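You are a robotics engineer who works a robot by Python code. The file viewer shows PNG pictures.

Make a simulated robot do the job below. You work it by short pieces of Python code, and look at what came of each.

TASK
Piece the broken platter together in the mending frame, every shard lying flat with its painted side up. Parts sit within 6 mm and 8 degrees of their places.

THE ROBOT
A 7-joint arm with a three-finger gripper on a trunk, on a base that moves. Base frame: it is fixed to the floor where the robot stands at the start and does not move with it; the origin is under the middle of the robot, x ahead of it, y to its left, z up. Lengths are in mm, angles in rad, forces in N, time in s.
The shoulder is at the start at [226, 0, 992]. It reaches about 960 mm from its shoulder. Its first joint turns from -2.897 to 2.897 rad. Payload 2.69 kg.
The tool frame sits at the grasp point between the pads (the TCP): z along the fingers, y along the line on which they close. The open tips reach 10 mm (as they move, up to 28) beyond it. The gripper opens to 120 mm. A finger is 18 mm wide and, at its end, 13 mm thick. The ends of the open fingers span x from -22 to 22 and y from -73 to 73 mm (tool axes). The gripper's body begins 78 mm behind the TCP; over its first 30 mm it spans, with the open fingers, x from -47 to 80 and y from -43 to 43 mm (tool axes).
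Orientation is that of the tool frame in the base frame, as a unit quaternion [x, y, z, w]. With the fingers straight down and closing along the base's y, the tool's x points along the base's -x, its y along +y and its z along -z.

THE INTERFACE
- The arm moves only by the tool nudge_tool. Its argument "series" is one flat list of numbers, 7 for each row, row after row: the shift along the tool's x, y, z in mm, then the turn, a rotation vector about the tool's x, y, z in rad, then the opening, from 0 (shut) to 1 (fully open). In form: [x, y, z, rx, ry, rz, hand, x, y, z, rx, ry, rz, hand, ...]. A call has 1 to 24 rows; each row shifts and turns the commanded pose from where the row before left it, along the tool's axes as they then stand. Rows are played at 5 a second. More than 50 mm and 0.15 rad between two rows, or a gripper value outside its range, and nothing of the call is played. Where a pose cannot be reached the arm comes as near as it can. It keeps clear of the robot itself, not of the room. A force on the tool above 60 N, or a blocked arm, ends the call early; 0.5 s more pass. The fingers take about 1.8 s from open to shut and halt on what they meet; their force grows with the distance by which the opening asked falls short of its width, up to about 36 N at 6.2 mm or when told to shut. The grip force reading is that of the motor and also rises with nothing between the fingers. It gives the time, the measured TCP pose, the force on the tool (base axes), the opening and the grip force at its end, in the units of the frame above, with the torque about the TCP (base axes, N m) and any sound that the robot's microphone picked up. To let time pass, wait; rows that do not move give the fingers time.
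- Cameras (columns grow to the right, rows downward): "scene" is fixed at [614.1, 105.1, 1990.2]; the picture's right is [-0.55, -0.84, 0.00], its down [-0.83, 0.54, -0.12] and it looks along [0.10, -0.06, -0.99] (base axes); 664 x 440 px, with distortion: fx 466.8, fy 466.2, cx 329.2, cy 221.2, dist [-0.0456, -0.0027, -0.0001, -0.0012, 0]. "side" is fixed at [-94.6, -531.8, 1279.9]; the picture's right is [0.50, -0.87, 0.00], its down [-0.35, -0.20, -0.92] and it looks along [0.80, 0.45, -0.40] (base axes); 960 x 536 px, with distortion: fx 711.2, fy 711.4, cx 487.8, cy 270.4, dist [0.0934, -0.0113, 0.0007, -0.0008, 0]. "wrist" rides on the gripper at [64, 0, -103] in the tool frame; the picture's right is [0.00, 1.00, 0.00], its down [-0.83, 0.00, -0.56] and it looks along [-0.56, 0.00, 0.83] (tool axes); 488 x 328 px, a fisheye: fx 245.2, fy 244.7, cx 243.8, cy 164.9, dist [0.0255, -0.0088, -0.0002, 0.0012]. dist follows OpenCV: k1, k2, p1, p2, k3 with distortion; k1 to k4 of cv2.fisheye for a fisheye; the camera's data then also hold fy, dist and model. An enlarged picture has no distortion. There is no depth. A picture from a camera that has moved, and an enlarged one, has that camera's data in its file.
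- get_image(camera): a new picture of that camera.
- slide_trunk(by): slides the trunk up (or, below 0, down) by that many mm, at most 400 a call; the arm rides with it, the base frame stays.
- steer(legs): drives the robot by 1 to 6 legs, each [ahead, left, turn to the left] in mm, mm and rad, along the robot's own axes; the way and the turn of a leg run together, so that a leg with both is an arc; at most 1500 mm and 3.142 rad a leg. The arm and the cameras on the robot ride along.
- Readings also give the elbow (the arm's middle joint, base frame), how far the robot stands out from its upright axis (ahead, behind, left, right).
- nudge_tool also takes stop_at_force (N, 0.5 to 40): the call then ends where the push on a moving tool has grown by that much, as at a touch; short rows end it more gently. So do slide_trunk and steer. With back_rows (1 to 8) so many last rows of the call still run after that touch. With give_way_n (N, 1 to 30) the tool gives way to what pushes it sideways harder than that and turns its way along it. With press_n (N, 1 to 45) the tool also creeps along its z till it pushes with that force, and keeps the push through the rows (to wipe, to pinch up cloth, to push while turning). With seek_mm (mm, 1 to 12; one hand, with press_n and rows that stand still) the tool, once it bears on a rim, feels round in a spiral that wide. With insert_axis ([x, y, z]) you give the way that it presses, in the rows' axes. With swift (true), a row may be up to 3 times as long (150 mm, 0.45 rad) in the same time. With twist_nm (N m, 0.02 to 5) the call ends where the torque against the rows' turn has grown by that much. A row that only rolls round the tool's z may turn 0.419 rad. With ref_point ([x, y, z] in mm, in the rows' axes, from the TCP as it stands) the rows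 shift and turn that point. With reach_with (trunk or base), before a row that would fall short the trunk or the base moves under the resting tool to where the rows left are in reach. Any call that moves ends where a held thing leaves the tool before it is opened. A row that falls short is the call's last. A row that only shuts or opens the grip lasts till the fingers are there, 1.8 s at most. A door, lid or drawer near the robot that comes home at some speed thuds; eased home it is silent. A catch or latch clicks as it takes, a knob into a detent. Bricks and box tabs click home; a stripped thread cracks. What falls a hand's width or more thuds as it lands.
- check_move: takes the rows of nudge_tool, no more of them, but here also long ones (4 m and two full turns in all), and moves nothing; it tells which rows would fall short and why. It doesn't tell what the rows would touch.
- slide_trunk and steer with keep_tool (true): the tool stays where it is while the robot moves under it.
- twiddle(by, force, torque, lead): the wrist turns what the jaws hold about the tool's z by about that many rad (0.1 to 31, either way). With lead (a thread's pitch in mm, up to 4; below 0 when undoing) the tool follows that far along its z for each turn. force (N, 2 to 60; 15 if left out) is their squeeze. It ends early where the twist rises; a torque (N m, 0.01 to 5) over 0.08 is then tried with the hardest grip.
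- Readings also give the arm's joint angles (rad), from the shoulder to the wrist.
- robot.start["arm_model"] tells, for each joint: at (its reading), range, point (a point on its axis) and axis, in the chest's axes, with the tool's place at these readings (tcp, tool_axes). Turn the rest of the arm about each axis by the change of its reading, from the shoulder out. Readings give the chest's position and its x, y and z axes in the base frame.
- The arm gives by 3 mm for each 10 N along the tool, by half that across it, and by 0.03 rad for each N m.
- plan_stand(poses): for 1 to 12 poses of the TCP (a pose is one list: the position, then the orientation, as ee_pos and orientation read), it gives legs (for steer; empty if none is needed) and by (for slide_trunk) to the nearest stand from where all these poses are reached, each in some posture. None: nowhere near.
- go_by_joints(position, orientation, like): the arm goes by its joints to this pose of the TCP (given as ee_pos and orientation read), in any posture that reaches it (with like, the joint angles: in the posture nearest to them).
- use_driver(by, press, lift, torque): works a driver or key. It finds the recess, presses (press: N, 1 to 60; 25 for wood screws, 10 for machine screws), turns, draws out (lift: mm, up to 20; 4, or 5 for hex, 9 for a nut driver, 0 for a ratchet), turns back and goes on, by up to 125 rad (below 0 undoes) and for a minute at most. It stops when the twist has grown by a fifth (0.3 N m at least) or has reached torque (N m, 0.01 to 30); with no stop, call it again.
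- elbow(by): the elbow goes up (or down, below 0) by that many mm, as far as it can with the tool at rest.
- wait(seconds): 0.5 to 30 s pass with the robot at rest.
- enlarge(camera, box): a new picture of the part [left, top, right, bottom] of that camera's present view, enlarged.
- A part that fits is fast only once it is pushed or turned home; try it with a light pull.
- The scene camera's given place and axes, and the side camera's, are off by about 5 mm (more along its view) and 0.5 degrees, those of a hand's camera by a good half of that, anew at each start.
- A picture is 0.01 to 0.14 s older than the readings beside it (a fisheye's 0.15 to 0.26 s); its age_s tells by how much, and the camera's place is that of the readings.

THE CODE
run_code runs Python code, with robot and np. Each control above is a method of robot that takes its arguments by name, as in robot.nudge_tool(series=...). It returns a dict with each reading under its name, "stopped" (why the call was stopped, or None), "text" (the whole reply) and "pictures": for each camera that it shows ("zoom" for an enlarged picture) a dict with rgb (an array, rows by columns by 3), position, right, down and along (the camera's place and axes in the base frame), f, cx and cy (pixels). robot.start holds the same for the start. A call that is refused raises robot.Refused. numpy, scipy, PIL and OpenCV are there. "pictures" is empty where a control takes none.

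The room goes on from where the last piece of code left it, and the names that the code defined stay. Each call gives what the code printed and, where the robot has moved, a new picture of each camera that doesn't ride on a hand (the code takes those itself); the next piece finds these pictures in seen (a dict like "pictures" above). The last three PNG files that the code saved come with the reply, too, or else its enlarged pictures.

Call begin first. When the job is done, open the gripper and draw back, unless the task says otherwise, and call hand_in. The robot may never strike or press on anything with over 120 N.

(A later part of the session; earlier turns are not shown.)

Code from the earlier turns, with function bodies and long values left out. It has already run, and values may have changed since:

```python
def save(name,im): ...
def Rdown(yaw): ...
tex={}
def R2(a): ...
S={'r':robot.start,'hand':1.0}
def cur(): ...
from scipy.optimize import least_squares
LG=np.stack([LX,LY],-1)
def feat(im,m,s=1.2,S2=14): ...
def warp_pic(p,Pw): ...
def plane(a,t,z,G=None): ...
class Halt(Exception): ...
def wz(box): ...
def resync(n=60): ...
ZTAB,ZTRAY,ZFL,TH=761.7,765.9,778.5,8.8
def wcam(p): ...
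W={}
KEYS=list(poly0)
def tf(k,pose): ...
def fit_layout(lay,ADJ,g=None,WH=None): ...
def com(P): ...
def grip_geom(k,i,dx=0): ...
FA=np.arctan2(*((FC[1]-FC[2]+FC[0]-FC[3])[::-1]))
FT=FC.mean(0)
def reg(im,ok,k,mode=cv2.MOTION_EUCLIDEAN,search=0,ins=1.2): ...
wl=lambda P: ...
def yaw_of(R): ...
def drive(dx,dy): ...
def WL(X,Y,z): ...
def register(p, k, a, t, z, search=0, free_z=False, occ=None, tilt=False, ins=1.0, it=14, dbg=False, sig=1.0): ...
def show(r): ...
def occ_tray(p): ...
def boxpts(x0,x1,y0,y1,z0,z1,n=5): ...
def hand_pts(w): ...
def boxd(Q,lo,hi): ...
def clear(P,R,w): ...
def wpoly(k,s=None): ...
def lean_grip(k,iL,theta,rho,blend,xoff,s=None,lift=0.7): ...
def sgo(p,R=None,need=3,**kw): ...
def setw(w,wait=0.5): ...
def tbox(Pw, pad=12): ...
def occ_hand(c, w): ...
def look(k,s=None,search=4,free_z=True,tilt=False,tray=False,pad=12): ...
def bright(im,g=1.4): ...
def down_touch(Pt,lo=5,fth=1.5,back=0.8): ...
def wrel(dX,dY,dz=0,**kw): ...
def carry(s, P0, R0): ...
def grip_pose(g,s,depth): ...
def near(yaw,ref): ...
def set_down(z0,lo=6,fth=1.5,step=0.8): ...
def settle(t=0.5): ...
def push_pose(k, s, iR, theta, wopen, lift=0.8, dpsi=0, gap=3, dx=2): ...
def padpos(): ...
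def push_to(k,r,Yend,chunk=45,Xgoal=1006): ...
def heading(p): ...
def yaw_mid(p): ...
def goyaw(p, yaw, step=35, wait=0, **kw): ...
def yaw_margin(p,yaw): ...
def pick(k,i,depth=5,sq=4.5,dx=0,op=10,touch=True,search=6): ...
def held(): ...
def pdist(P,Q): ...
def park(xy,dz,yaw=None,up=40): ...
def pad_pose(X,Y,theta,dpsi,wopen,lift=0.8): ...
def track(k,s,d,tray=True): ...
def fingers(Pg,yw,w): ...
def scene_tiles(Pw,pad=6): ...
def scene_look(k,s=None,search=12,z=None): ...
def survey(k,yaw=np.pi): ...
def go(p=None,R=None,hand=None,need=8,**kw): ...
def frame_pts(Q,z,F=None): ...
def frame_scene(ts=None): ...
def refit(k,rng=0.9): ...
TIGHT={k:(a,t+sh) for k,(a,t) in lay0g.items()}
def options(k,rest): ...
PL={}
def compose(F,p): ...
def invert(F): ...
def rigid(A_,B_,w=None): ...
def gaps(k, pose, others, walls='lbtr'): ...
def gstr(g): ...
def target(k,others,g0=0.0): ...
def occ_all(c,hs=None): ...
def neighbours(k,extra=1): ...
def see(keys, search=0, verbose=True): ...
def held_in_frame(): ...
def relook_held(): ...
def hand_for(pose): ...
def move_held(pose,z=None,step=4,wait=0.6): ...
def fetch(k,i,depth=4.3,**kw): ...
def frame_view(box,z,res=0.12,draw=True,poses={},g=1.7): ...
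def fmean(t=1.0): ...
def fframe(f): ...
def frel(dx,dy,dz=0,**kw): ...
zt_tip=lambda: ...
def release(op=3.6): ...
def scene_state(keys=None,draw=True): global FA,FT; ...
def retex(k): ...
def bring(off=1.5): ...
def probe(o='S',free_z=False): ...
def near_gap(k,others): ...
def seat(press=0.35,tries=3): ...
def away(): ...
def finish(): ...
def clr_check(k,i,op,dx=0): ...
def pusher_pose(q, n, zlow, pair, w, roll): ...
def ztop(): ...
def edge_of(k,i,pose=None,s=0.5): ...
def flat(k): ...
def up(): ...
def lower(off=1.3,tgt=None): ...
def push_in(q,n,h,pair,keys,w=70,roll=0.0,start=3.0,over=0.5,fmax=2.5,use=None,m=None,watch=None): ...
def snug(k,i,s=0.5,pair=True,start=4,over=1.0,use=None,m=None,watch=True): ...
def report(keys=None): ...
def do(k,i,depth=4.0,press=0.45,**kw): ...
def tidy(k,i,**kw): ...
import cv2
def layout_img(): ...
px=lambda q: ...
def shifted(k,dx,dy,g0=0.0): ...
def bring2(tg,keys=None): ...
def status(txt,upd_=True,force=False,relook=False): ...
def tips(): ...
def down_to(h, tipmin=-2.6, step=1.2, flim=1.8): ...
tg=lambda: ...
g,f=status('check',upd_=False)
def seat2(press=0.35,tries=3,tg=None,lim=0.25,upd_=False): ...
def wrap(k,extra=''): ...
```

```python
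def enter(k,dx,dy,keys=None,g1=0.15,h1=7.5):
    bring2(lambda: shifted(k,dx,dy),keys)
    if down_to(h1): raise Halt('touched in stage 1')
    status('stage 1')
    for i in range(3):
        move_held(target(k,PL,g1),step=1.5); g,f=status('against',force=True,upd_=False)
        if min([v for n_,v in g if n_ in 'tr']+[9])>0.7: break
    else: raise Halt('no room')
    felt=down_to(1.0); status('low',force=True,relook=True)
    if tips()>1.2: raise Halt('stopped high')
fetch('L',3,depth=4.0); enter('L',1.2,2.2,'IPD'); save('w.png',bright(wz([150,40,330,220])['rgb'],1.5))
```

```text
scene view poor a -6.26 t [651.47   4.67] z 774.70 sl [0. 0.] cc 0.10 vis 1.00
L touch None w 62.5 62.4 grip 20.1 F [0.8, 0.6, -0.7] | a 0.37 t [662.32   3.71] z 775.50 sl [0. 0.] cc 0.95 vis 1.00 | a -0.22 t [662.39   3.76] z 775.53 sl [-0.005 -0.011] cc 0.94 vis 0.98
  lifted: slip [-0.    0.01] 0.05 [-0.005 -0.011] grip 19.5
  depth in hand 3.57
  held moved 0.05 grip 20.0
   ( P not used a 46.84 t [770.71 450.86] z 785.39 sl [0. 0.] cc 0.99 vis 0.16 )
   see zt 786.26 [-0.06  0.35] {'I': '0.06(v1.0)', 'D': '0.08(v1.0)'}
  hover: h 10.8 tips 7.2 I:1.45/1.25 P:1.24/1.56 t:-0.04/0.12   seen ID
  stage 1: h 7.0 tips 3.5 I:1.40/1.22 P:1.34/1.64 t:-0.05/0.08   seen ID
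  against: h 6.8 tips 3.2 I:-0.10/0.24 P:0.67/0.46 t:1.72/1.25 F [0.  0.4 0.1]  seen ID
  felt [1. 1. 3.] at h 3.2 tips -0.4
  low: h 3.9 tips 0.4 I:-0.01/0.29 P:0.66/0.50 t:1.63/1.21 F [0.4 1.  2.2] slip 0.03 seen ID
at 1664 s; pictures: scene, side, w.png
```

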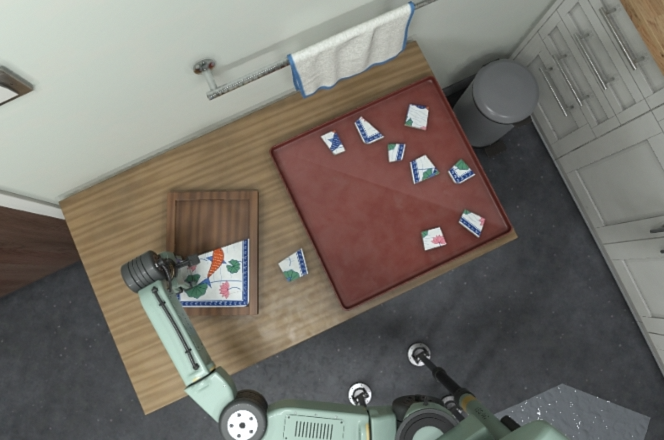

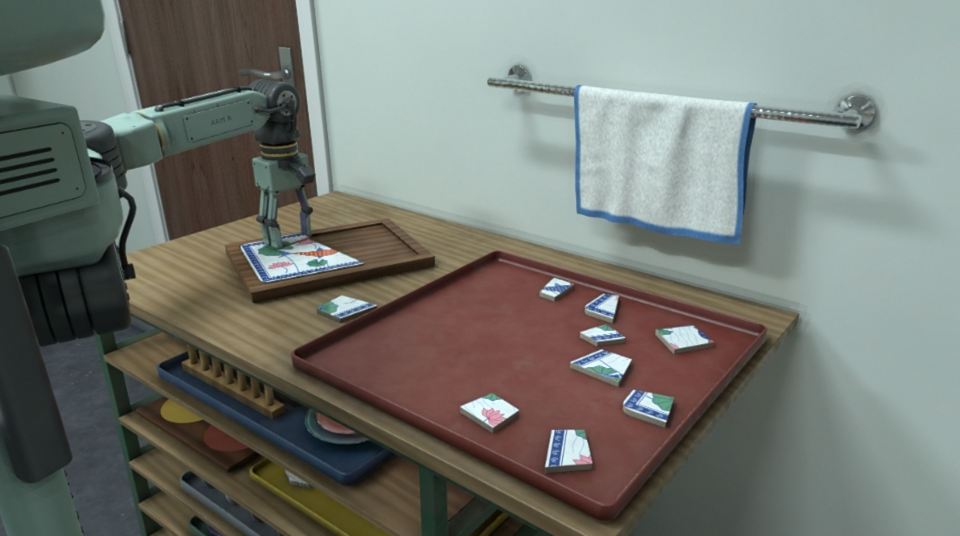

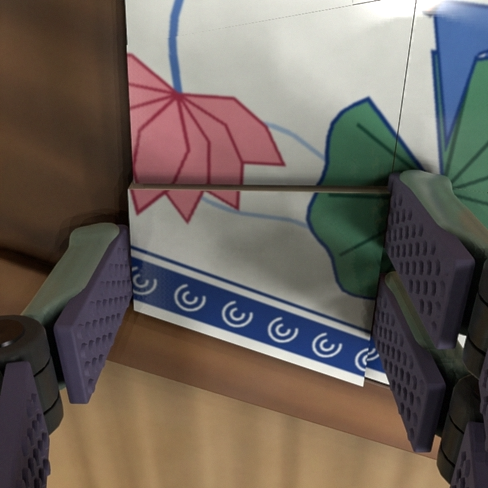

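```python
seat2(0.35); finish(); wrap('L')
```

```text
seat: h 3.9 tips 0.4 I:-0.16/-0.06 P:0.04/0.04 t:1.99/1.75 F [-0.1  2.9  1.8] slip 0.01 seen ID
  released L shift [0.32 0.91] turn -0.36 z-zt 0.95 slope [ 0.007 -0.021] cc 0.97
  frame 0.02 deg [-0.02  0.  ] cc 0.99 | changes {'I': 0.1, 'P': 0.03, 'D': 0.08, 'L': 0.32}
    I D:0.16/0.37 M:-0.03/-0.10 T:0.15/0.11 | off tight [ 0.05 -0.28] -0.12
    P D:-0.11/-0.02 J:-0.12/-0.17 t:2.01/1.84 l:0.21/0.02 | off tight [ 0.23 -0.32] -0.07
    D E:0.15/0.14 J:0.00/-0.19 T:0.17/0.17 | off tight [-0.18 -0.25] -0.00
    L I:0.28/0.21 P:-0.18/-0.03 t:1.70/1.65 | off tight [ 0.05 -0.06] 0.02
at 1675 s; pictures: scene, side, state.png
```

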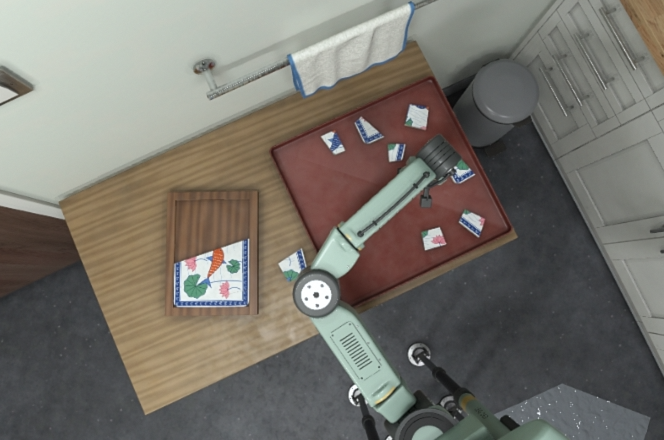

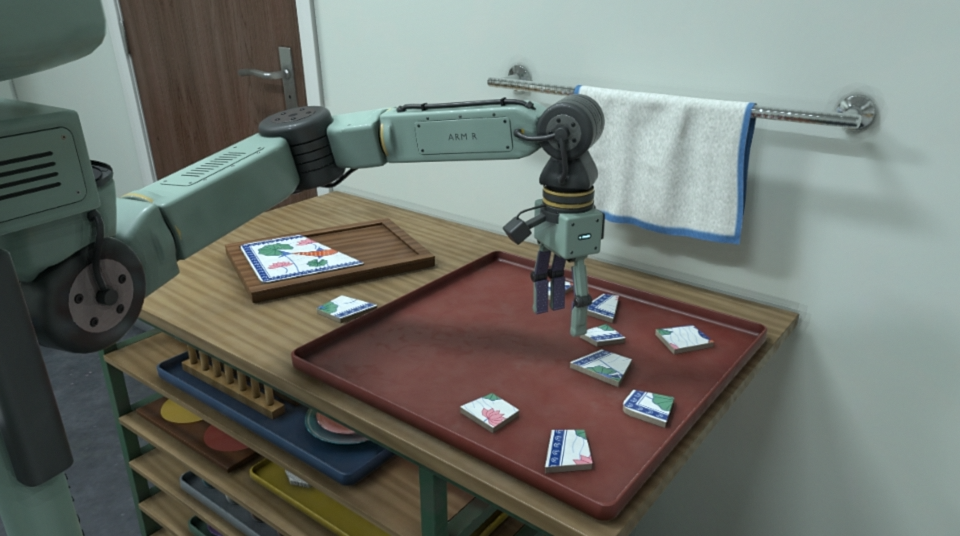

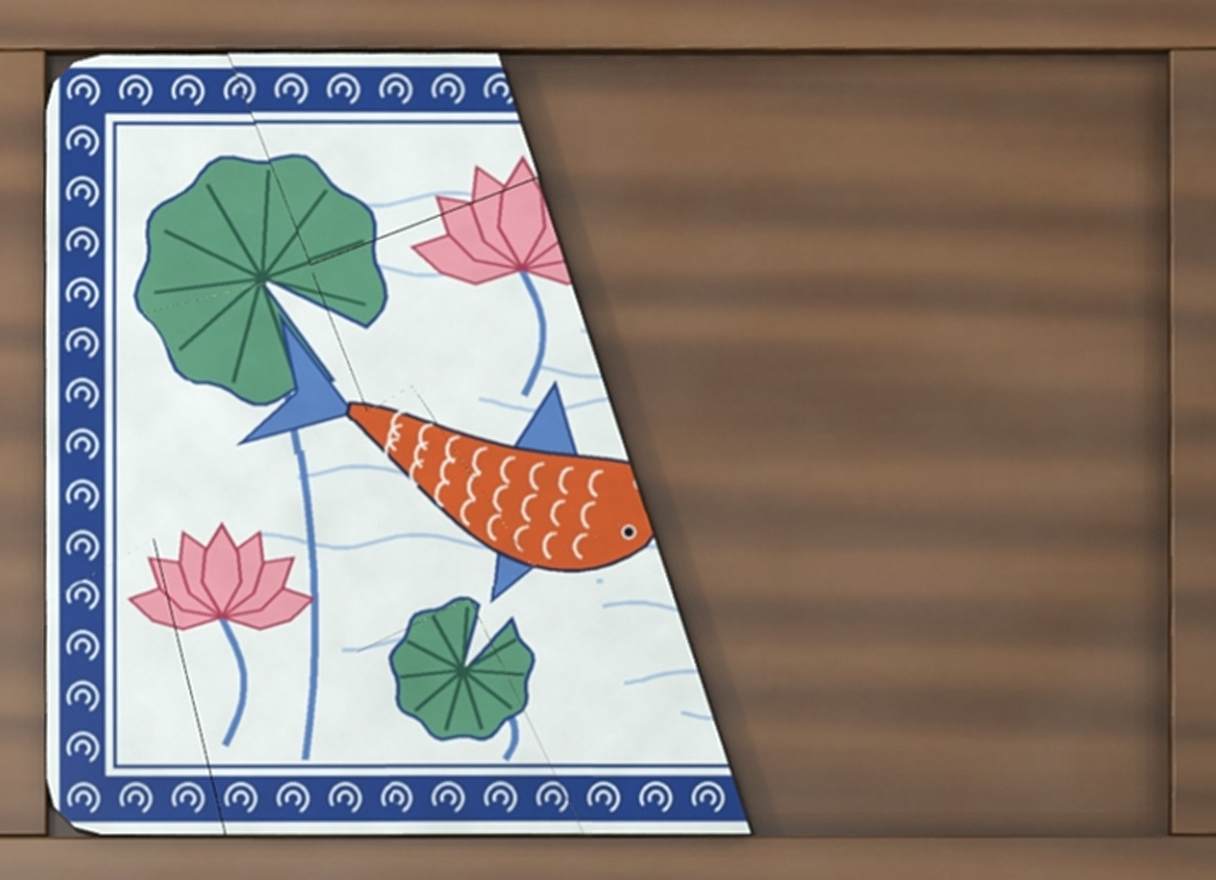

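```python
goyaw([600,-130,875],np.pi*0.8,wait=0.5); print(S['r']['robot x, y, heading'] if 'robot x, y, heading' in S['r'] else S['r'].keys())
drive(112,-41)
for p in ([700,-120,870],[690,-150,860],[700,-130,865]): go(p,Rdown(np.pi*0.8),wait=0.5)
resync(); rest=[k for k in KEYS if k not in PL]
for k in rest: options(k,rest)
```

```text
[18.2, 126.4, 0.002]
None [129.7, 88.5, 0.001] [257.1, 86.4, 991.9]
  A e0 cost 4.3 w 62 yaw  261 (m  39) ->  -22 (m  -7) clr 247 rim 47
  A e1 cost 7.3 w 67 yaw  -18 (m  25) ->   58 (m  73) clr 246 rim 14
  A e2 cost 4.3 w 62 yaw   90 (m 133) ->  166 (m 163) clr 240 rim 50
  A e3 cost 7.3 w 67 yaw  176 (m 124) ->  252 (m  77) clr 229 rim 14
  B e0 cost 6.1 w 63 yaw  258 (m  33) ->   72 (m  88) clr 52 rim -3
  B e1 cost 5.2 w 37 yaw   -8 (m  45) ->  166 (m 162) clr 39 rim 26
  B e2 cost 1.8 w 62 yaw   82 (m 134) ->  256 (m  72) clr 57 rim -2
  B e3 cost 5.2 w 37 yaw  183 (m 109) ->   -4 (m  12) clr 36 rim 31
  C e1 cost 11.5 w 45 yaw   14 (m  74) ->  261 (m  83) clr 33 rim 20
  C e3 cost 11.5 w 45 yaw  171 (m 113) ->   58 (m  59) clr 39 rim 31
  G e0 cost 3.1 w 63 yaw  223 (m  55) ->  160 (m 168) clr 36 rim 32
  G e1 cost 3.1 w 57 yaw  -41 (m  24) ->  256 (m  80) clr 63 rim 21
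  G e2 cost 3.1 w 63 yaw   49 (m 115) ->  -14 (m  -6) clr 33 rim 23
  G e3 cost 3.0 w 57 yaw  132 (m 146) ->   69 (m  78) clr 67 rim 29
  H e0 cost 7.3 w 48 yaw  247 (m  22) ->   81 (m  81) clr 13 rim 97
  H e1 cost 8.7 w 44 yaw  -46 (m  29) ->  148 (m 147) clr 6 rim 110
  H e2 cost 5.5 w 47 yaw   56 (m 132) ->  250 (m  95) clr 15 rim 97
  H e3 cost 8.4 w 43 yaw  151 (m 118) ->  -16 (m   1) clr 17 rim 110
  K e0 cost 1.8 w 59 yaw  260 (m  -4) ->   72 (m  96) clr 21 rim 109
  K e2 cost 1.8 w 59 yaw   83 (m 171) ->  256 (m  64) clr 10 rim 109
  O e0 cost 7.3 w 52 yaw  267 (m   4) ->   58 (m  82) clr 39 rim 15
  O e1 cost 5.1 w 55 yaw    7 (m 104) ->  158 (m 162) clr 23 rim -10
  O e2 cost 7.3 w 52 yaw  101 (m 145) ->  252 (m  67) clr 16 rim 17
  O e3 cost 5.0 w 55 yaw  177 (m  70) ->  -32 (m  -8) clr 5 rim -8
  Q e0 cost 0.9 w 48 yaw  253 (m   8) ->  -14 (m  -7) clr 68 rim 11
  Q e1 cost 5.9 w 55 yaw  -13 (m 102) ->   81 (m  87) clr 37 rim 34
  Q e2 cost 0.9 w 48 yaw   71 (m 157) ->  165 (m 171) clr 55 rim 13
  Q e3 cost 5.9 w 56 yaw  156 (m  73) ->  249 (m  88) clr 35 rim 37
  R e0 cost 6.2 w 46 yaw  199 (m  26) ->  148 (m 147) clr 41 rim 14
  R e1 cost 3.1 w 62 yaw  -53 (m  66) ->  256 (m  89) clr 45 rim 2
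  R e2 cost 6.2 w 46 yaw   31 (m 150) ->  -20 (m   5) clr 50 rim 18
  R e3 cost 3.1 w 62 yaw  121 (m 104) ->   69 (m  69) clr 39 rim 8
at 1684 s; pictures: scene, side
```

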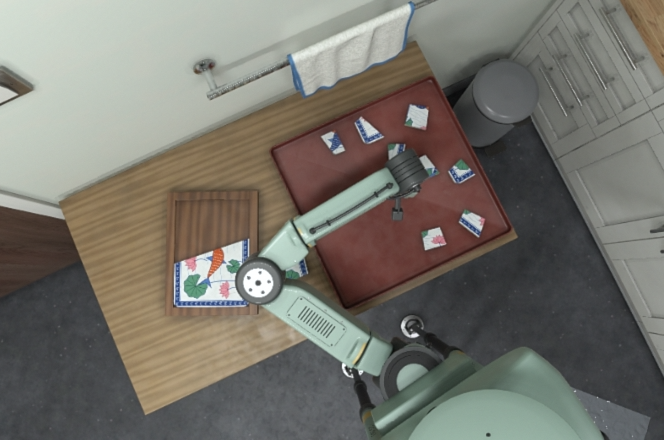

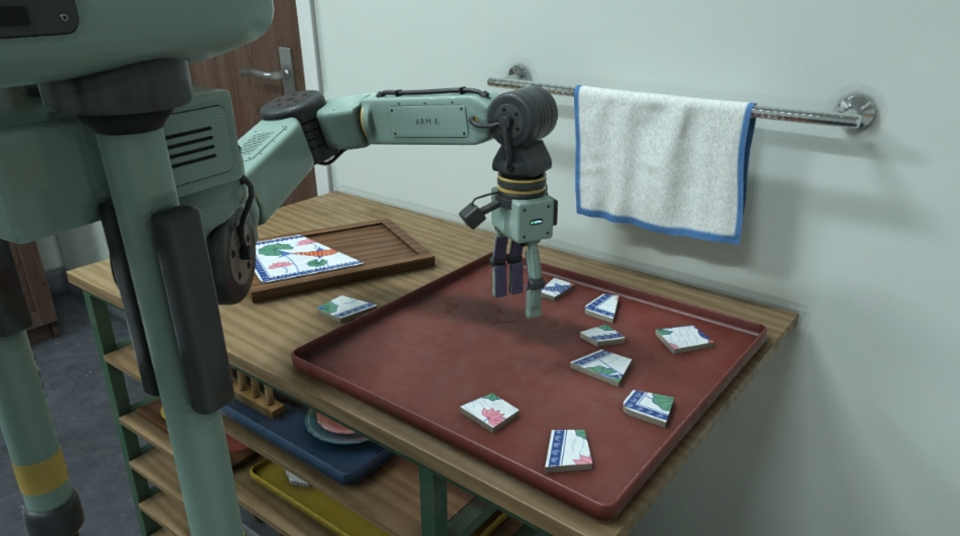

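```python
def away(): goyaw([690,-300,865],np.pi*0.55,wait=0.5)
away(); scene_state(draw=False)
for k in rest:
    r=scene_look(k,z=(ZTAB if k in 'ADST' else ZTRAY)+TH)
    print(k, show(r), np.round(r['t']-W[k]['t'],1) if r else None)
    if r and r['cc']>0.9: W[k]=r
```

```text
frame 0.02 deg [-0.03  0.  ] cc 0.99 | changes {'S': 0.02, 'E': 0.12, 'F': 0.37, 'N': 0.37, 'T': 0.01, 'M': 0.15, 'J': 0.01, 'D': 0.0, 'I': 0.0, 'P': 0.0, 'L': 0.0}
A a 0.38 t [679.96 176.7 ] z 770.50 sl [0. 0.] cc 1.00 vis 1.00 [ 0. -0.]
B a -14.06 t [903.72 -94.43] z 774.70 sl [0. 0.] cc 1.00 vis 1.00 [-0.2  0.1]
C a -14.42 t [ 884.67 -187.75] z 774.70 sl [0. 0.] cc 1.00 vis 1.00 [-0.2  0.1]
G a 0.04 t [ 841.36 -327.43] z 774.70 sl [0. 0.] cc 1.00 vis 1.00 [2.4 2.5]
H a 0.51 t [ 789.33 -221.44] z 774.70 sl [0. 0.] cc 0.53 vis 1.00 [0.5 1.3]
K a 0.23 t [ 713.98 -255.45] z 774.70 sl [0. 0.] cc 0.55 vis 1.00 [1.6 1.2]
O a 0.04 t [ 648.59 -336.36] z 774.70 sl [0. 0.] cc 0.79 vis 1.00 [1.5 0.4]
Q a -0.15 t [ 542.49 -173.47] z 774.70 sl [0. 0.] cc 0.98 vis 1.00 [-0.5  0.8]
R a 0.03 t [ 521.38 -285.4 ] z 774.70 sl [0. 0.] cc 1.00 vis 1.00 [1.  0.6]
at 1687 s; pictures: scene, side, 3452_zoom.png, 3453_zoom.png, 3454_zoom.png
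```

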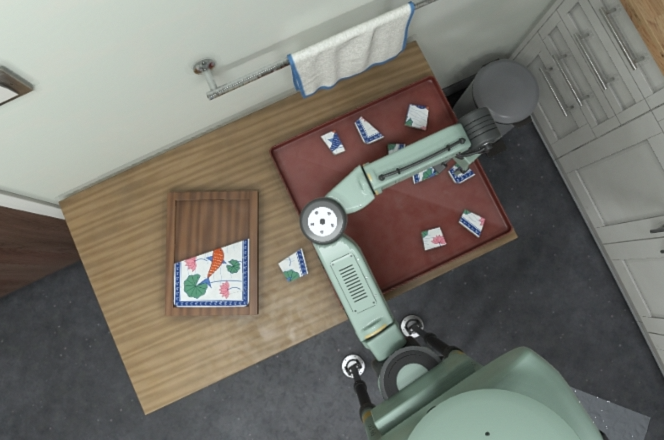

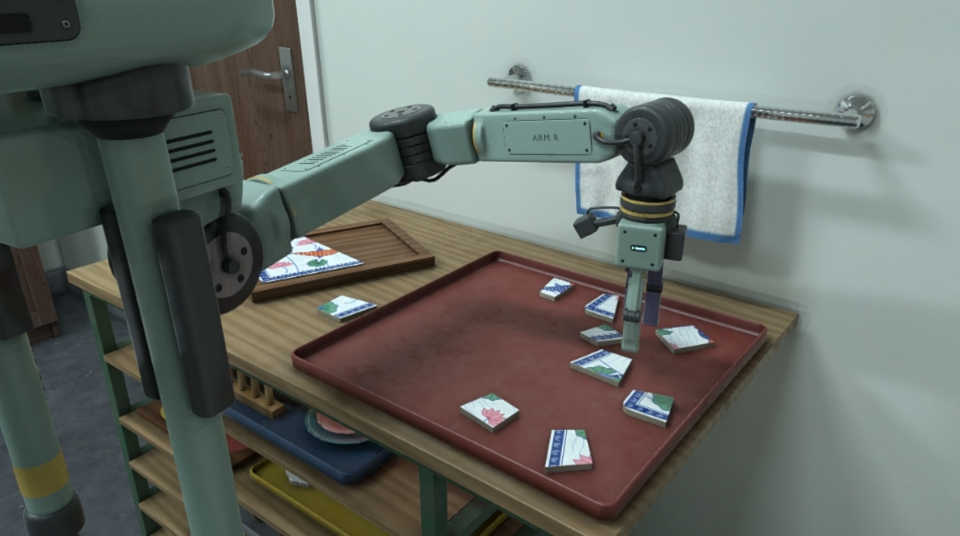

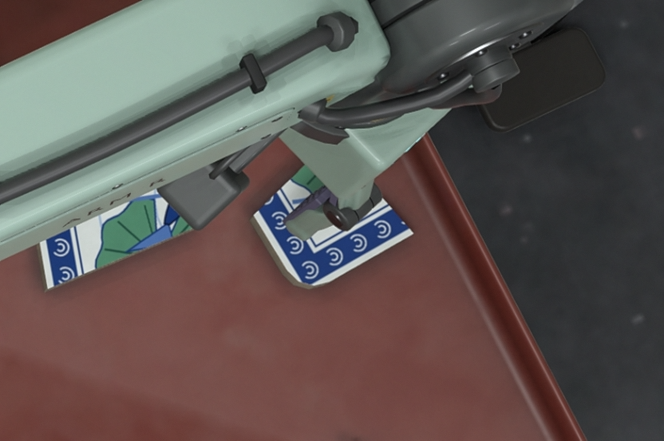

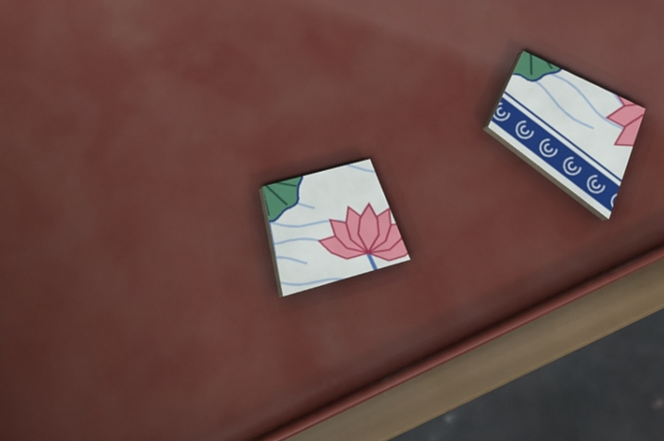

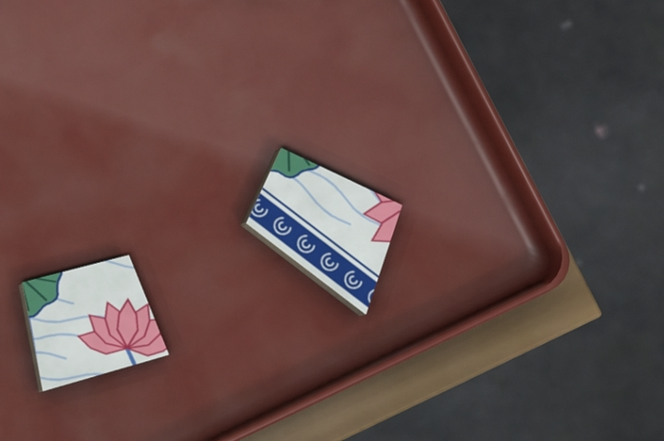

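```python
report('SEFNTM'); fetch('K',2,depth=4.0); bring(1.5); lower(); save('w.png',bright(wz([120,20,370,270])['rgb'],1.5))
```

```text
S l:0.21/0.21 b:-0.14/-0.07 | off tight [ 0.1 -0.1] 0.15
    E S:0.39/0.21 b:-0.10/-0.02 | off tight [ 0.28 -0.11] 0.12
    F E:0.07/0.07 b:-0.08/-0.03 | off tight [ 0.4  -0.13] 0.16
    N F:-0.22/-0.02 b:-0.16/-0.07 | off tight [ 0.18 -0.03] 0.04
    T E:0.25/0.23 F:0.13/0.08 N:-0.01/-0.09 | off tight [ 0.29 -0.14] 0.17
    M N:-0.20/-0.24 T:0.04/-0.16 | off tight [ 0.09 -0.25] 0.02
scene view poor a 0.23 t [ 713.98 -255.45] z 774.70 sl [0. 0.] cc 0.56 vis 1.00
K touch None w 59.2 59.0 grip 20.6 F [0.1, 0.1, -0.3] | a -0.10 t [ 713.66 -256.44] z 775.06 sl [0. 0.] cc 0.99 vis 1.00 | a 0.17 t [ 713.64 -256.29] z 775.68 sl [0.005 0.003] cc 0.99 vis 0.98
  lifted: slip [-0.02 -0.  ] -0.01 [0.005 0.003] grip 20.4
  depth in hand 4.30
  held moved 0.01 grip 21.0
   ( N not used None )
   see zt 781.44 [ 2.43 -0.51] {'F': '1.02(v0.3)', 'M': '0.61(v0.5)'}
   ( N not used None )
   see zt 781.29 [ 2.4  -0.32] {'F': '1.02(v0.3)', 'M': '0.71(v0.4)'}
  hover: N:2.85/2.95 b:1.67/1.75
Traceback (most recent call last):
  File "code110", line 1, in <module>
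    report('SEFNTM'); fetch('K',2,depth=4.0); bring(1.5); lower(); save('w.png',bright(wz([120,20,370,270])['rgb'],1.5))
                                                          ~~~~~^^
  File "code80", line 34, in lower
    if tip()+f[2]/2.9>1.5: t=tip()+f[2]/2.9; rel([0,0,2.5]); raise Halt('blocked going down, tips %.1f above, F %s'%(t,f))
                                                             ^^^^^^^^^^^^^^^^^^^^^^^^^^^^^^^^^^^^^^^^^^^^^^^^^^^^^^^^^^^^^
Halt: blocked going down, tips 3.9 above, F [0.65 1.8  3.7 ]
at 1714 s; pictures: scene, side, 3498_zoom.png, 3499_zoom.png, 3500_zoom.png
```

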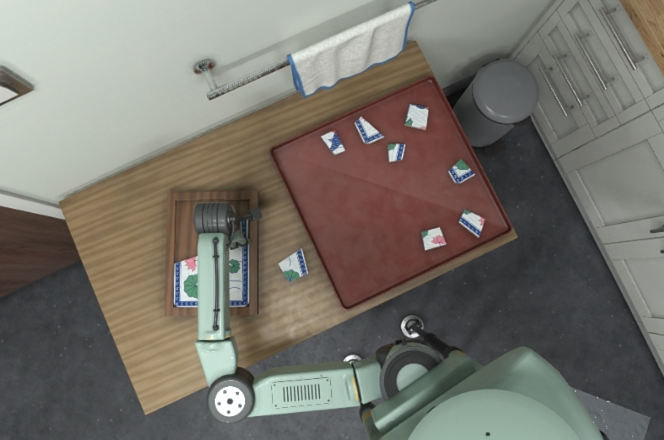

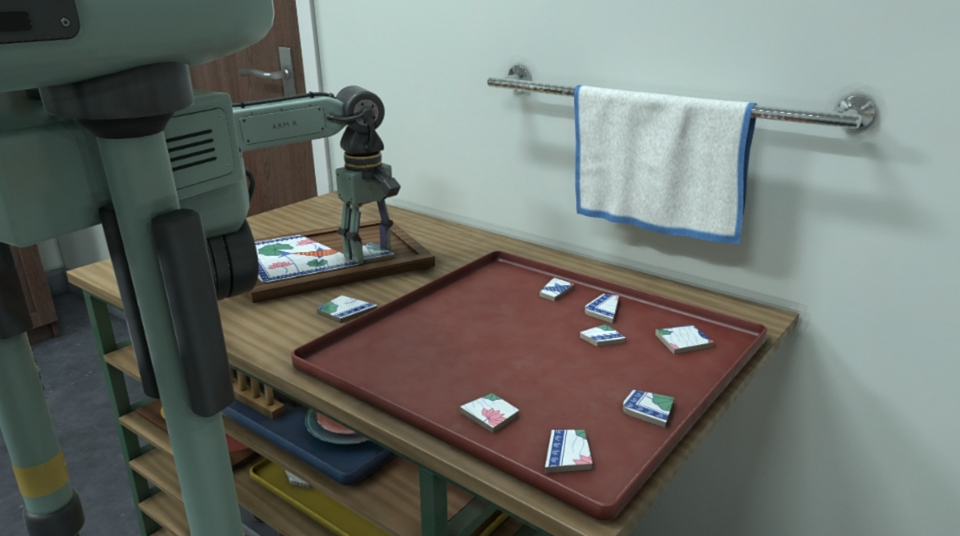

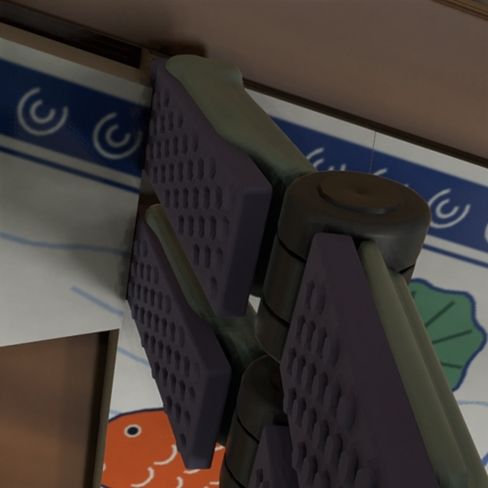

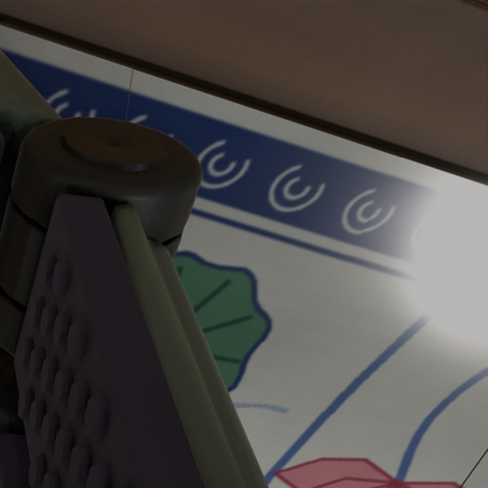

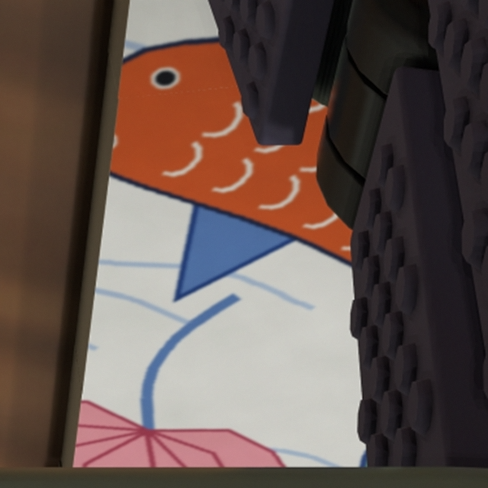

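```python
print(S['P'],S['r']['force'],S['f0'],fmean(1.5),S['F'][1]-FT,np.degrees(S['F'][0]-FA),S['zt'],held()['z'],'slip',relook_held())
save('w.png',bright(wz([140,30,400,290])['rgb'],1.9))
```

```text
[840.2453 246.4521 811.7094] [0.6, 0.1, -1.6] [-0.4 -0.9 -1.3] [ 0.1 -0.2 -1.4] [-2.0479  0.7501] -0.17164442743413444 781.2889310989146 790.7383575404299 slip 0.018568086858238075
at 1715 s; pictures: scene, side, w.png
```

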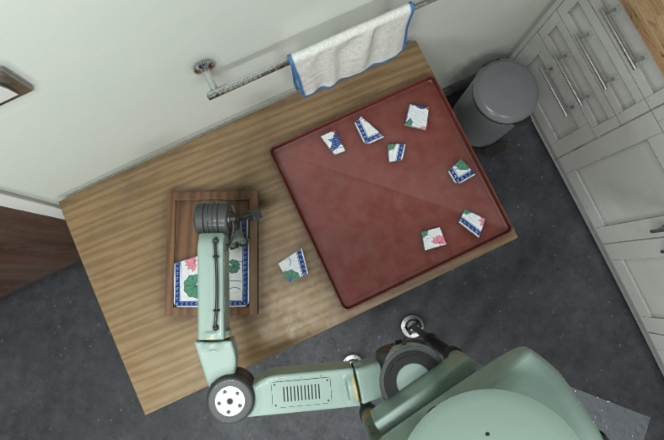

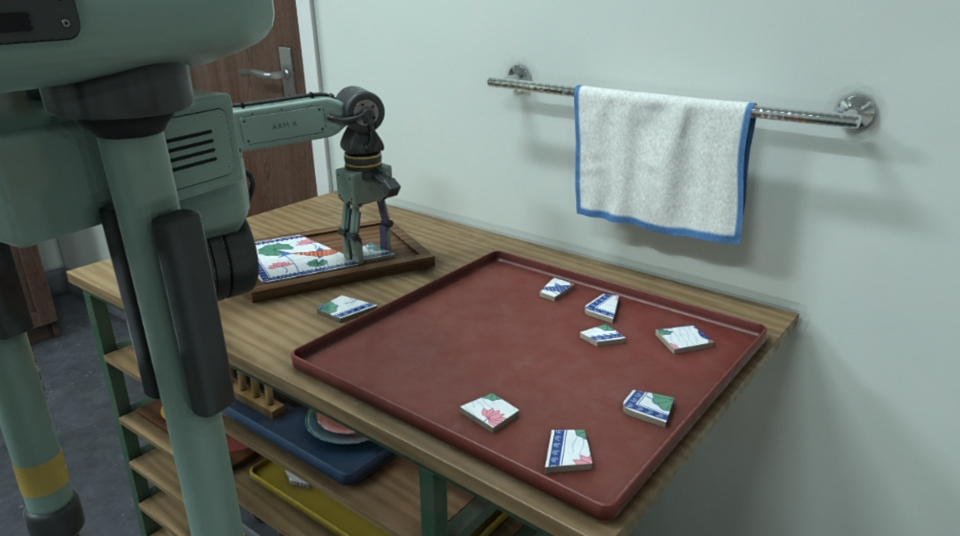

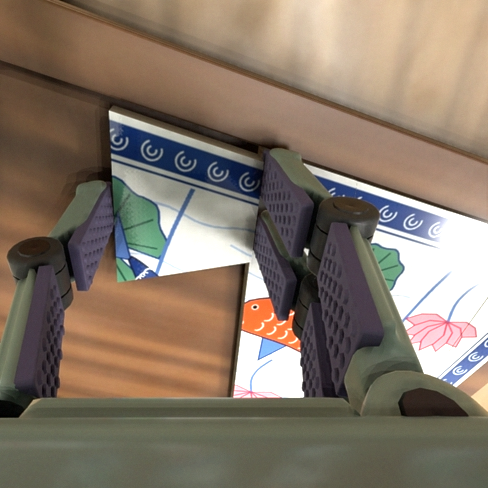

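```python
hs=held()
for z0 in (785.5,):
  for o in 'NFMTESI':
    a,t=compose((FA,FT),PL[o]); b=tbox(np.c_[tf(o,(a,t)),np.full(4,z0)],10); b[3]=min(b[3],258)
    if b[2]-b[0]<20 or b[3]-b[1]<15: continue
    c=wcam(wz(b)); oc=occ_all(c,hs); out=[]
    for fz in (True,False):
        r=register(c,o,a,t,z0,search=5,free_z=fz,occ=oc,it=12,dbg=True)
        out.append('None' if r is None else 'z %.1f dt %s da %.2f cc %.2f v %.2f'%(r['z'],np.round(R2(-FA)@(r['t']-t),2),np.degrees(r['a']-a),r['cc'],r['vis']))
    print(o,out)
c=wcam(wz([140,30,400,290])); X,Y=np.meshgrid(np.arange(-152,152,0.25),np.arange(110,-110,-0.25)); Pw=plane(FA,FT,785.5,np.stack([X,Y],-1))
im,ok=warp_pic(c,Pw); oc=occ_all(c,hs)(Pw); im=np.ascontiguousarray(bright(im,1.7)).astype(np.uint8); im[oc]=im[oc]//2
px=lambda q:(int((q[0]+152)*4),int((110-q[1])*4))
for k in PL: cv2.polylines(im,[np.array([px(q) for q in tf(k,PL[k])])],True,(255,0,0),1)
save('w.png',im)
```

```text
N ['None', 'None']
F ['z 784.7 dt [ 0.31 -2.21] da 0.34 cc 0.96 v 0.27', 'z 785.5 dt [ 0.91 -2.43] da 0.45 cc 0.96 v 0.27']
M ['z 782.7 dt [-0.68 -0.46] da 0.08 cc 1.00 v 0.43', 'z 785.5 dt [ 1.17 -3.12] da -0.02 cc 0.98 v 0.43']
T ['None', 'None']
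E ['z 787.7 dt [ 4.07 -3.75] da 0.47 cc 0.41 v 0.48', 'z 785.5 dt [ 1.51 -3.05] da 0.25 cc 0.42 v 0.49']
S ['z 784.0 dt [-0.44 -2.62] da -0.57 cc 0.94 v 0.95', 'z 785.5 dt [ 1.87 -3.17] da -0.52 cc 0.91 v 0.95']
I ['None', 'None']
at 1715 s; pictures: w.png
```

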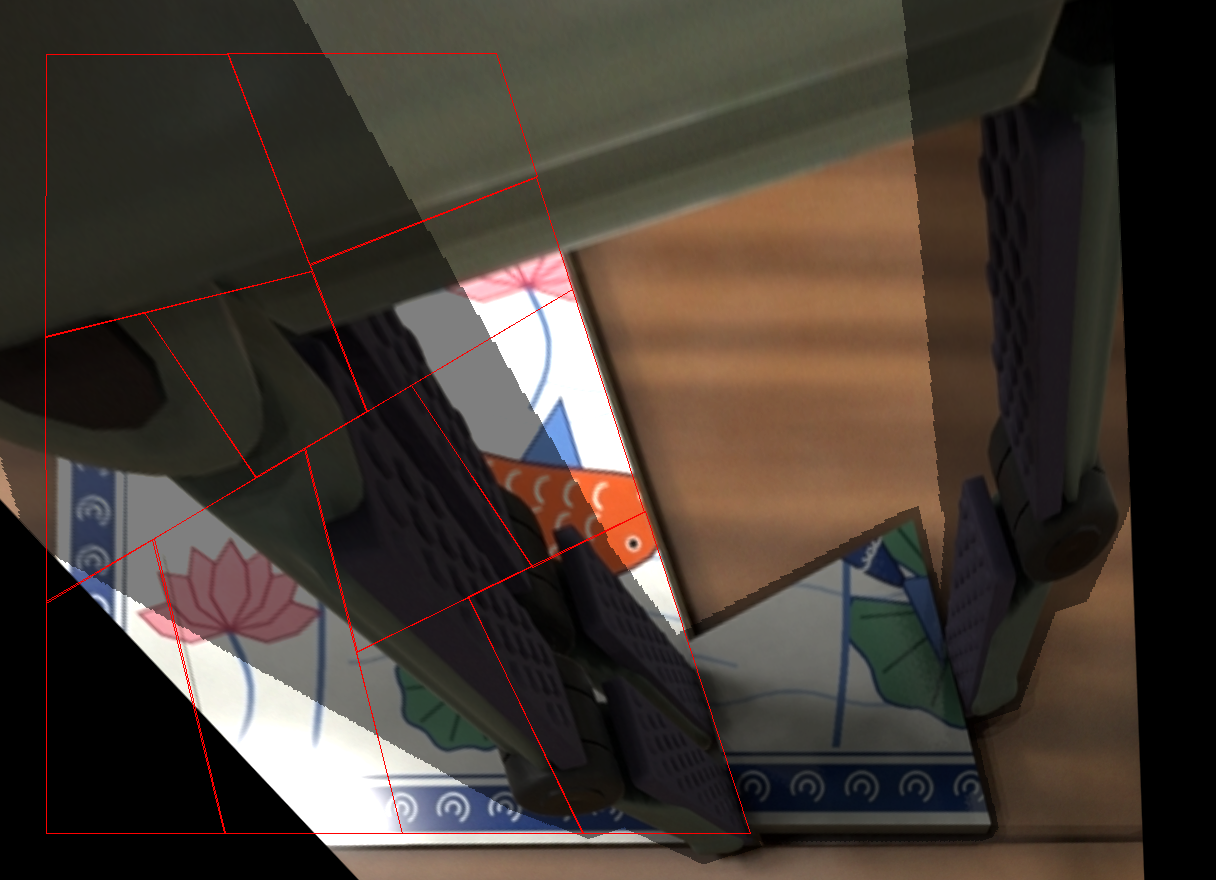

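```python
see_old=see
def see(keys,search=0,verbose=True,zs=2.0):
    hs=held() if S.get('held') else None; R_={}; A_=[]; B_=[]; w_=[]; cam=None; C={}
    for o in keys:
        a,t=compose(S['F'],PL[o]); b=tbox(np.c_[tf(o,(a,t)),np.full(4,S['zt'])],10); b[3]=min(b[3],258)
        if b[2]-b[0]<20 or b[3]-b[1]<15: continue
        c=wcam(wz(b)); oc=occ_all(c,hs); r=register(c,o,a,t,S['zt'],search=search,free_z=True,occ=oc,it=10,dbg=True)
        if r is None or r['cc']<0.8 or r['vis']<0.22 or abs(r['z']-S['zt'])>7: continue
        T=feat(tex[o],r['m'],1.0); gy,gx=np.gradient(T); me=cv2.erode(r['m'].astype(np.uint8),np.ones((5,5),np.uint8))>0; wg=(gx**2+gy**2)[me]; Q=LG[me]
        mu=wg@Q/wg.sum(); Cv=((Q-mu).T*wg)@(Q-mu)/wg.sum(); ev,V=np.linalg.eigh(Cv); pts=np.array([mu+s*np.sqrt(2*ev[j])*V[:,j] for j in (0,1) for s in (-1,1)])
        R_[o]=r; C[o]=(c,oc); A_.append(pts@R2(PL[o][0]).T+PL[o][1]); d=np.c_[pts@R2(r['a']).T+r['t'],np.full(4,r['z'])]-c['position']; B_.append(d[:,:2]/d[:,2:3]); cam=c['position']
        dist=np.linalg.norm(d.mean(0)); w_.append(np.full(4,np.sqrt(min(r['vis'],0.8))*r['cc']**4*(130/max(dist,130))**2))
    if not R_: raise Halt('no neighbour seen')
    A_,B_,w_=np.vstack(A_),np.vstack(B_),np.concatenate(w_); z0=S['zt']
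    res=lambda x: cam[:2]+B_*(x[3]-cam[2])-(A_@R2(x[0]).T+x[1:3])
    x=least_squares(lambda x:np.r_[(res(x)*w_[:,None]).ravel()/0.2,(x[3]-z0)/zs],np.r_[S['F'][0],S['F'][1],z0],x_scale=[0.01,1,1,1],loss='soft_l1').x
    S['F']=(x[0],x[1:3].copy()); S['zt']=zt=x[3]; Fi=invert(S['F']); out={}; e=np.linalg.norm(res(x),axis=1).reshape(-1,4).max(1)
    for j,(o,r) in enumerate(R_.items()):
        Pw=cam[:2]+B_[4*j:4*j+4]*(zt-cam[2]); Pf=Pw@R2(Fi[0]).T+Fi[1]
        out[o]=compose(rigid(A_[4*j:4*j+4],Pf,np.ones(4)),PL[o]) if r['vis']>0.45 else PL[o]
    if verbose: print('   see zt %.2f'%zt,{o:'%.2f(v%.1f z%+.1f)'%(e[j],R_[o]['vis'],R_[o]['z']-zt) for j,o in enumerate(R_)})
    return out
S['zt']=785.0; S['F']=(FA,FT+R2(FA)@[0.6,-2.3]); S['keys']='FMSE'
see('FMSE',search=3); see('FMSE'); see('FM'); see('FMS'); print(R2(-FA)@(S['F'][1]-FT),np.degrees(S['F'][0]-FA)); status('now',upd_=False); print(cur()[0]-S['P'])
```

```text
see zt 784.61 {'F': '0.38(v0.3 z+0.2)', 'M': '0.40(v0.4 z-2.3)', 'S': '0.57(v1.0 z-0.7)'}
   see zt 784.61 {'F': '0.38(v0.3 z+0.2)', 'M': '0.41(v0.4 z-2.3)', 'S': '0.54(v1.0 z-0.7)'}
   see zt 784.42 {'F': '0.16(v0.3 z+0.4)', 'M': '0.28(v0.4 z-2.1)'}
   see zt 784.57 {'F': '0.37(v0.3 z+0.3)', 'M': '0.40(v0.4 z-2.2)', 'S': '0.54(v1.0 z-0.7)'}
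[ 0.3935 -2.383 ] 0.03912611716140796
  now: h 6.1 tips 1.8 N:0.81/0.76 b:3.48/3.36   seen FMS
[1.7547 1.1479 1.2906]
at 1715 s; pictures: 3535_zoom.png, 3536_zoom.png, 3537_zoom.png
```

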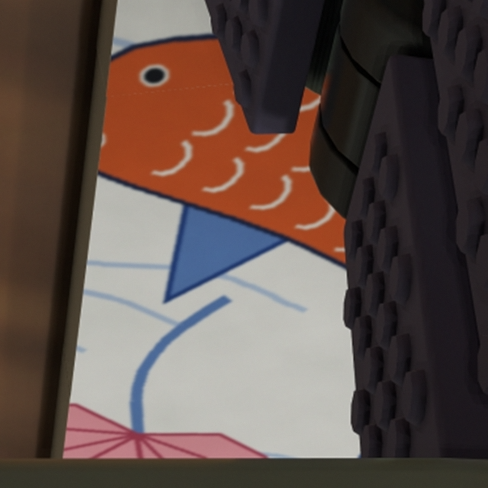

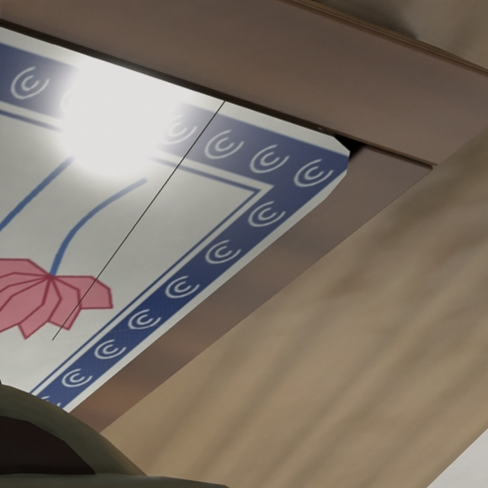

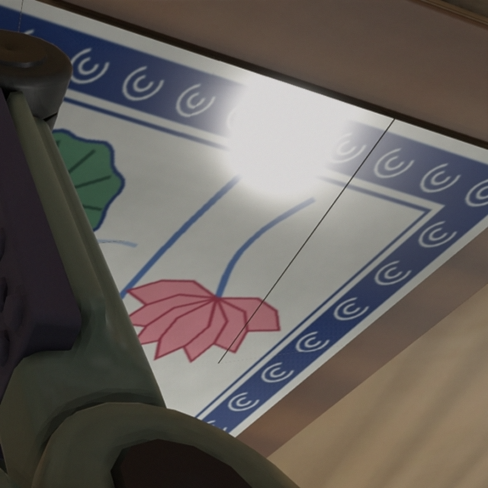

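```python
S['f0']=fmean(2.0); move_held(target('K',PL,1.0),step=1.5); status('moved',upd_=False,force=True)
felt=down_to(1.0,tipmin=-1.5,step=0.9); status('low',upd_=False,force=True,relook=True); seat2(0.4)
save('w.png',bright(wz([170,70,370,270])['rgb'],1.7))
```

```text
moved: h 5.7 tips 1.4 N:1.43/1.37 b:1.08/0.94 F [ 0.1 -0.3 -0.2]  seen FMS
  felt [ 0.8 -0.1  2.6] at h 4.8 tips 0.5
  low: h 5.4 tips 1.1 N:1.33/1.22 b:1.07/0.88 F [1.1 0.3 2.7] slip 0.01 seen FMS
  seat: h 5.3 tips 1.0 N:-0.27/0.01 b:0.69/1.01 F [1.8 1.8 1.5] slip 0.01 seen MS
  seat: h 5.3 tips 1.0 N:-0.28/-0.03 b:0.74/1.02 F [1.  4.2 1.5] slip 0.01 seen MS
  seat: h 5.3 tips 1.0 N:-0.24/0.10 b:1.04/1.44 F [1.4 7.1 1.2] slip 0.01 seen MS
at 1731 s; pictures: scene, side, w.png
```

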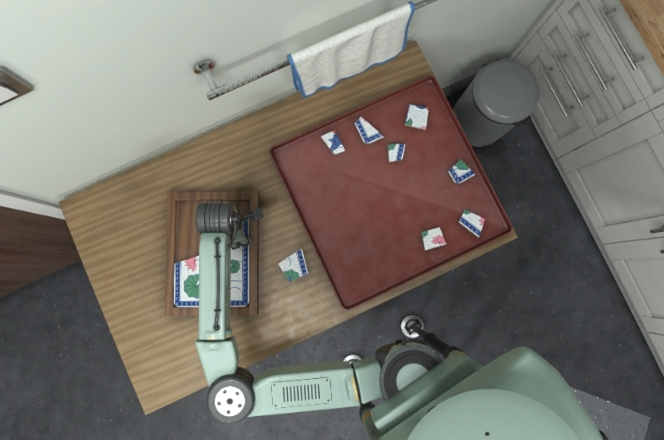

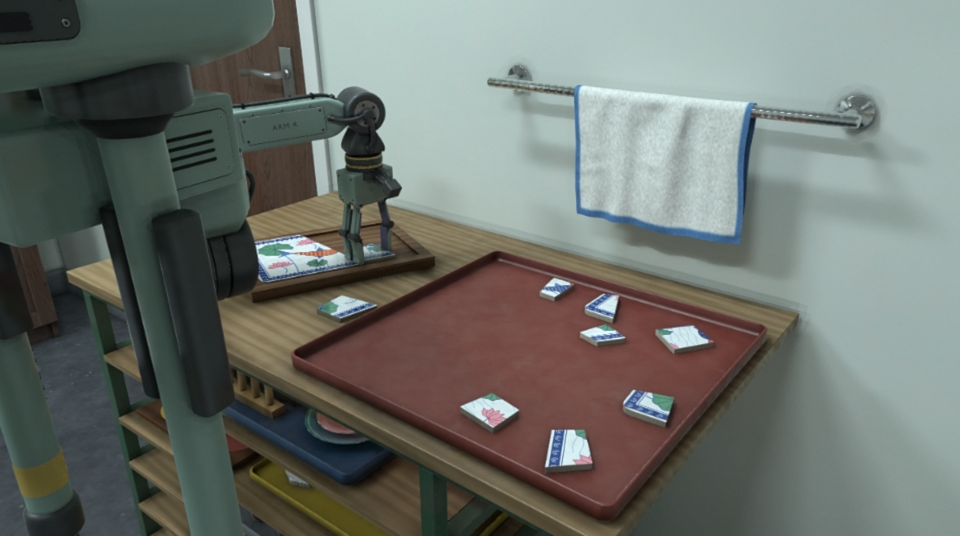

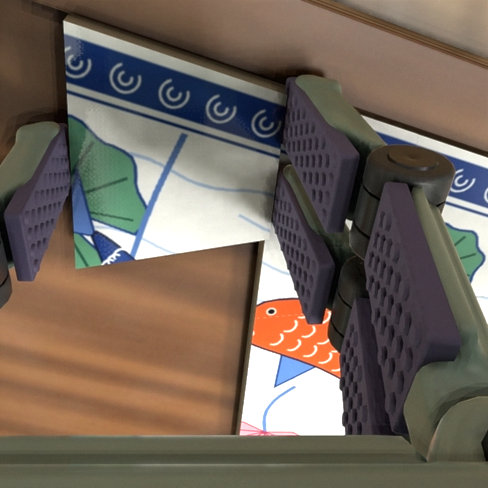

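```python
frel(0,1.6,wait=0.6); print(fframe(fmean(1.5)-S['f0'])); see('FMS'); finish(); wrap('K')
```

```text
[1.815  4.1708 0.9   ]
   see zt 784.65 {'M': '0.34(v0.5 z-2.4)', 'S': '0.39(v0.9 z-1.0)'}
  released K shift [0.45 0.55] turn 0.06 z-zt -0.23 slope [-0.008 -0.008] cc 0.97
  frame -0.00 deg [-0.07 -0.03] cc 0.99 | changes {'N': 0.24, 'F': 0.08, 'M': 0.07, 'K': 0.63}
    N F:-0.30/-0.21 b:-0.20/-0.09 | off tight [-0.03 -0.06] 0.08
    F E:-0.01/0.03 b:-0.11/-0.10 | off tight [ 0.34 -0.18] 0.10
    M N:-0.18/-0.24 T:0.03/-0.16 | off tight [ 0.04 -0.19] 0.03
    K N:0.38/0.52 b:0.48/0.64 | off tight [0.3  0.48] 0.18
at 1743 s; pictures: scene, side, state.png
```

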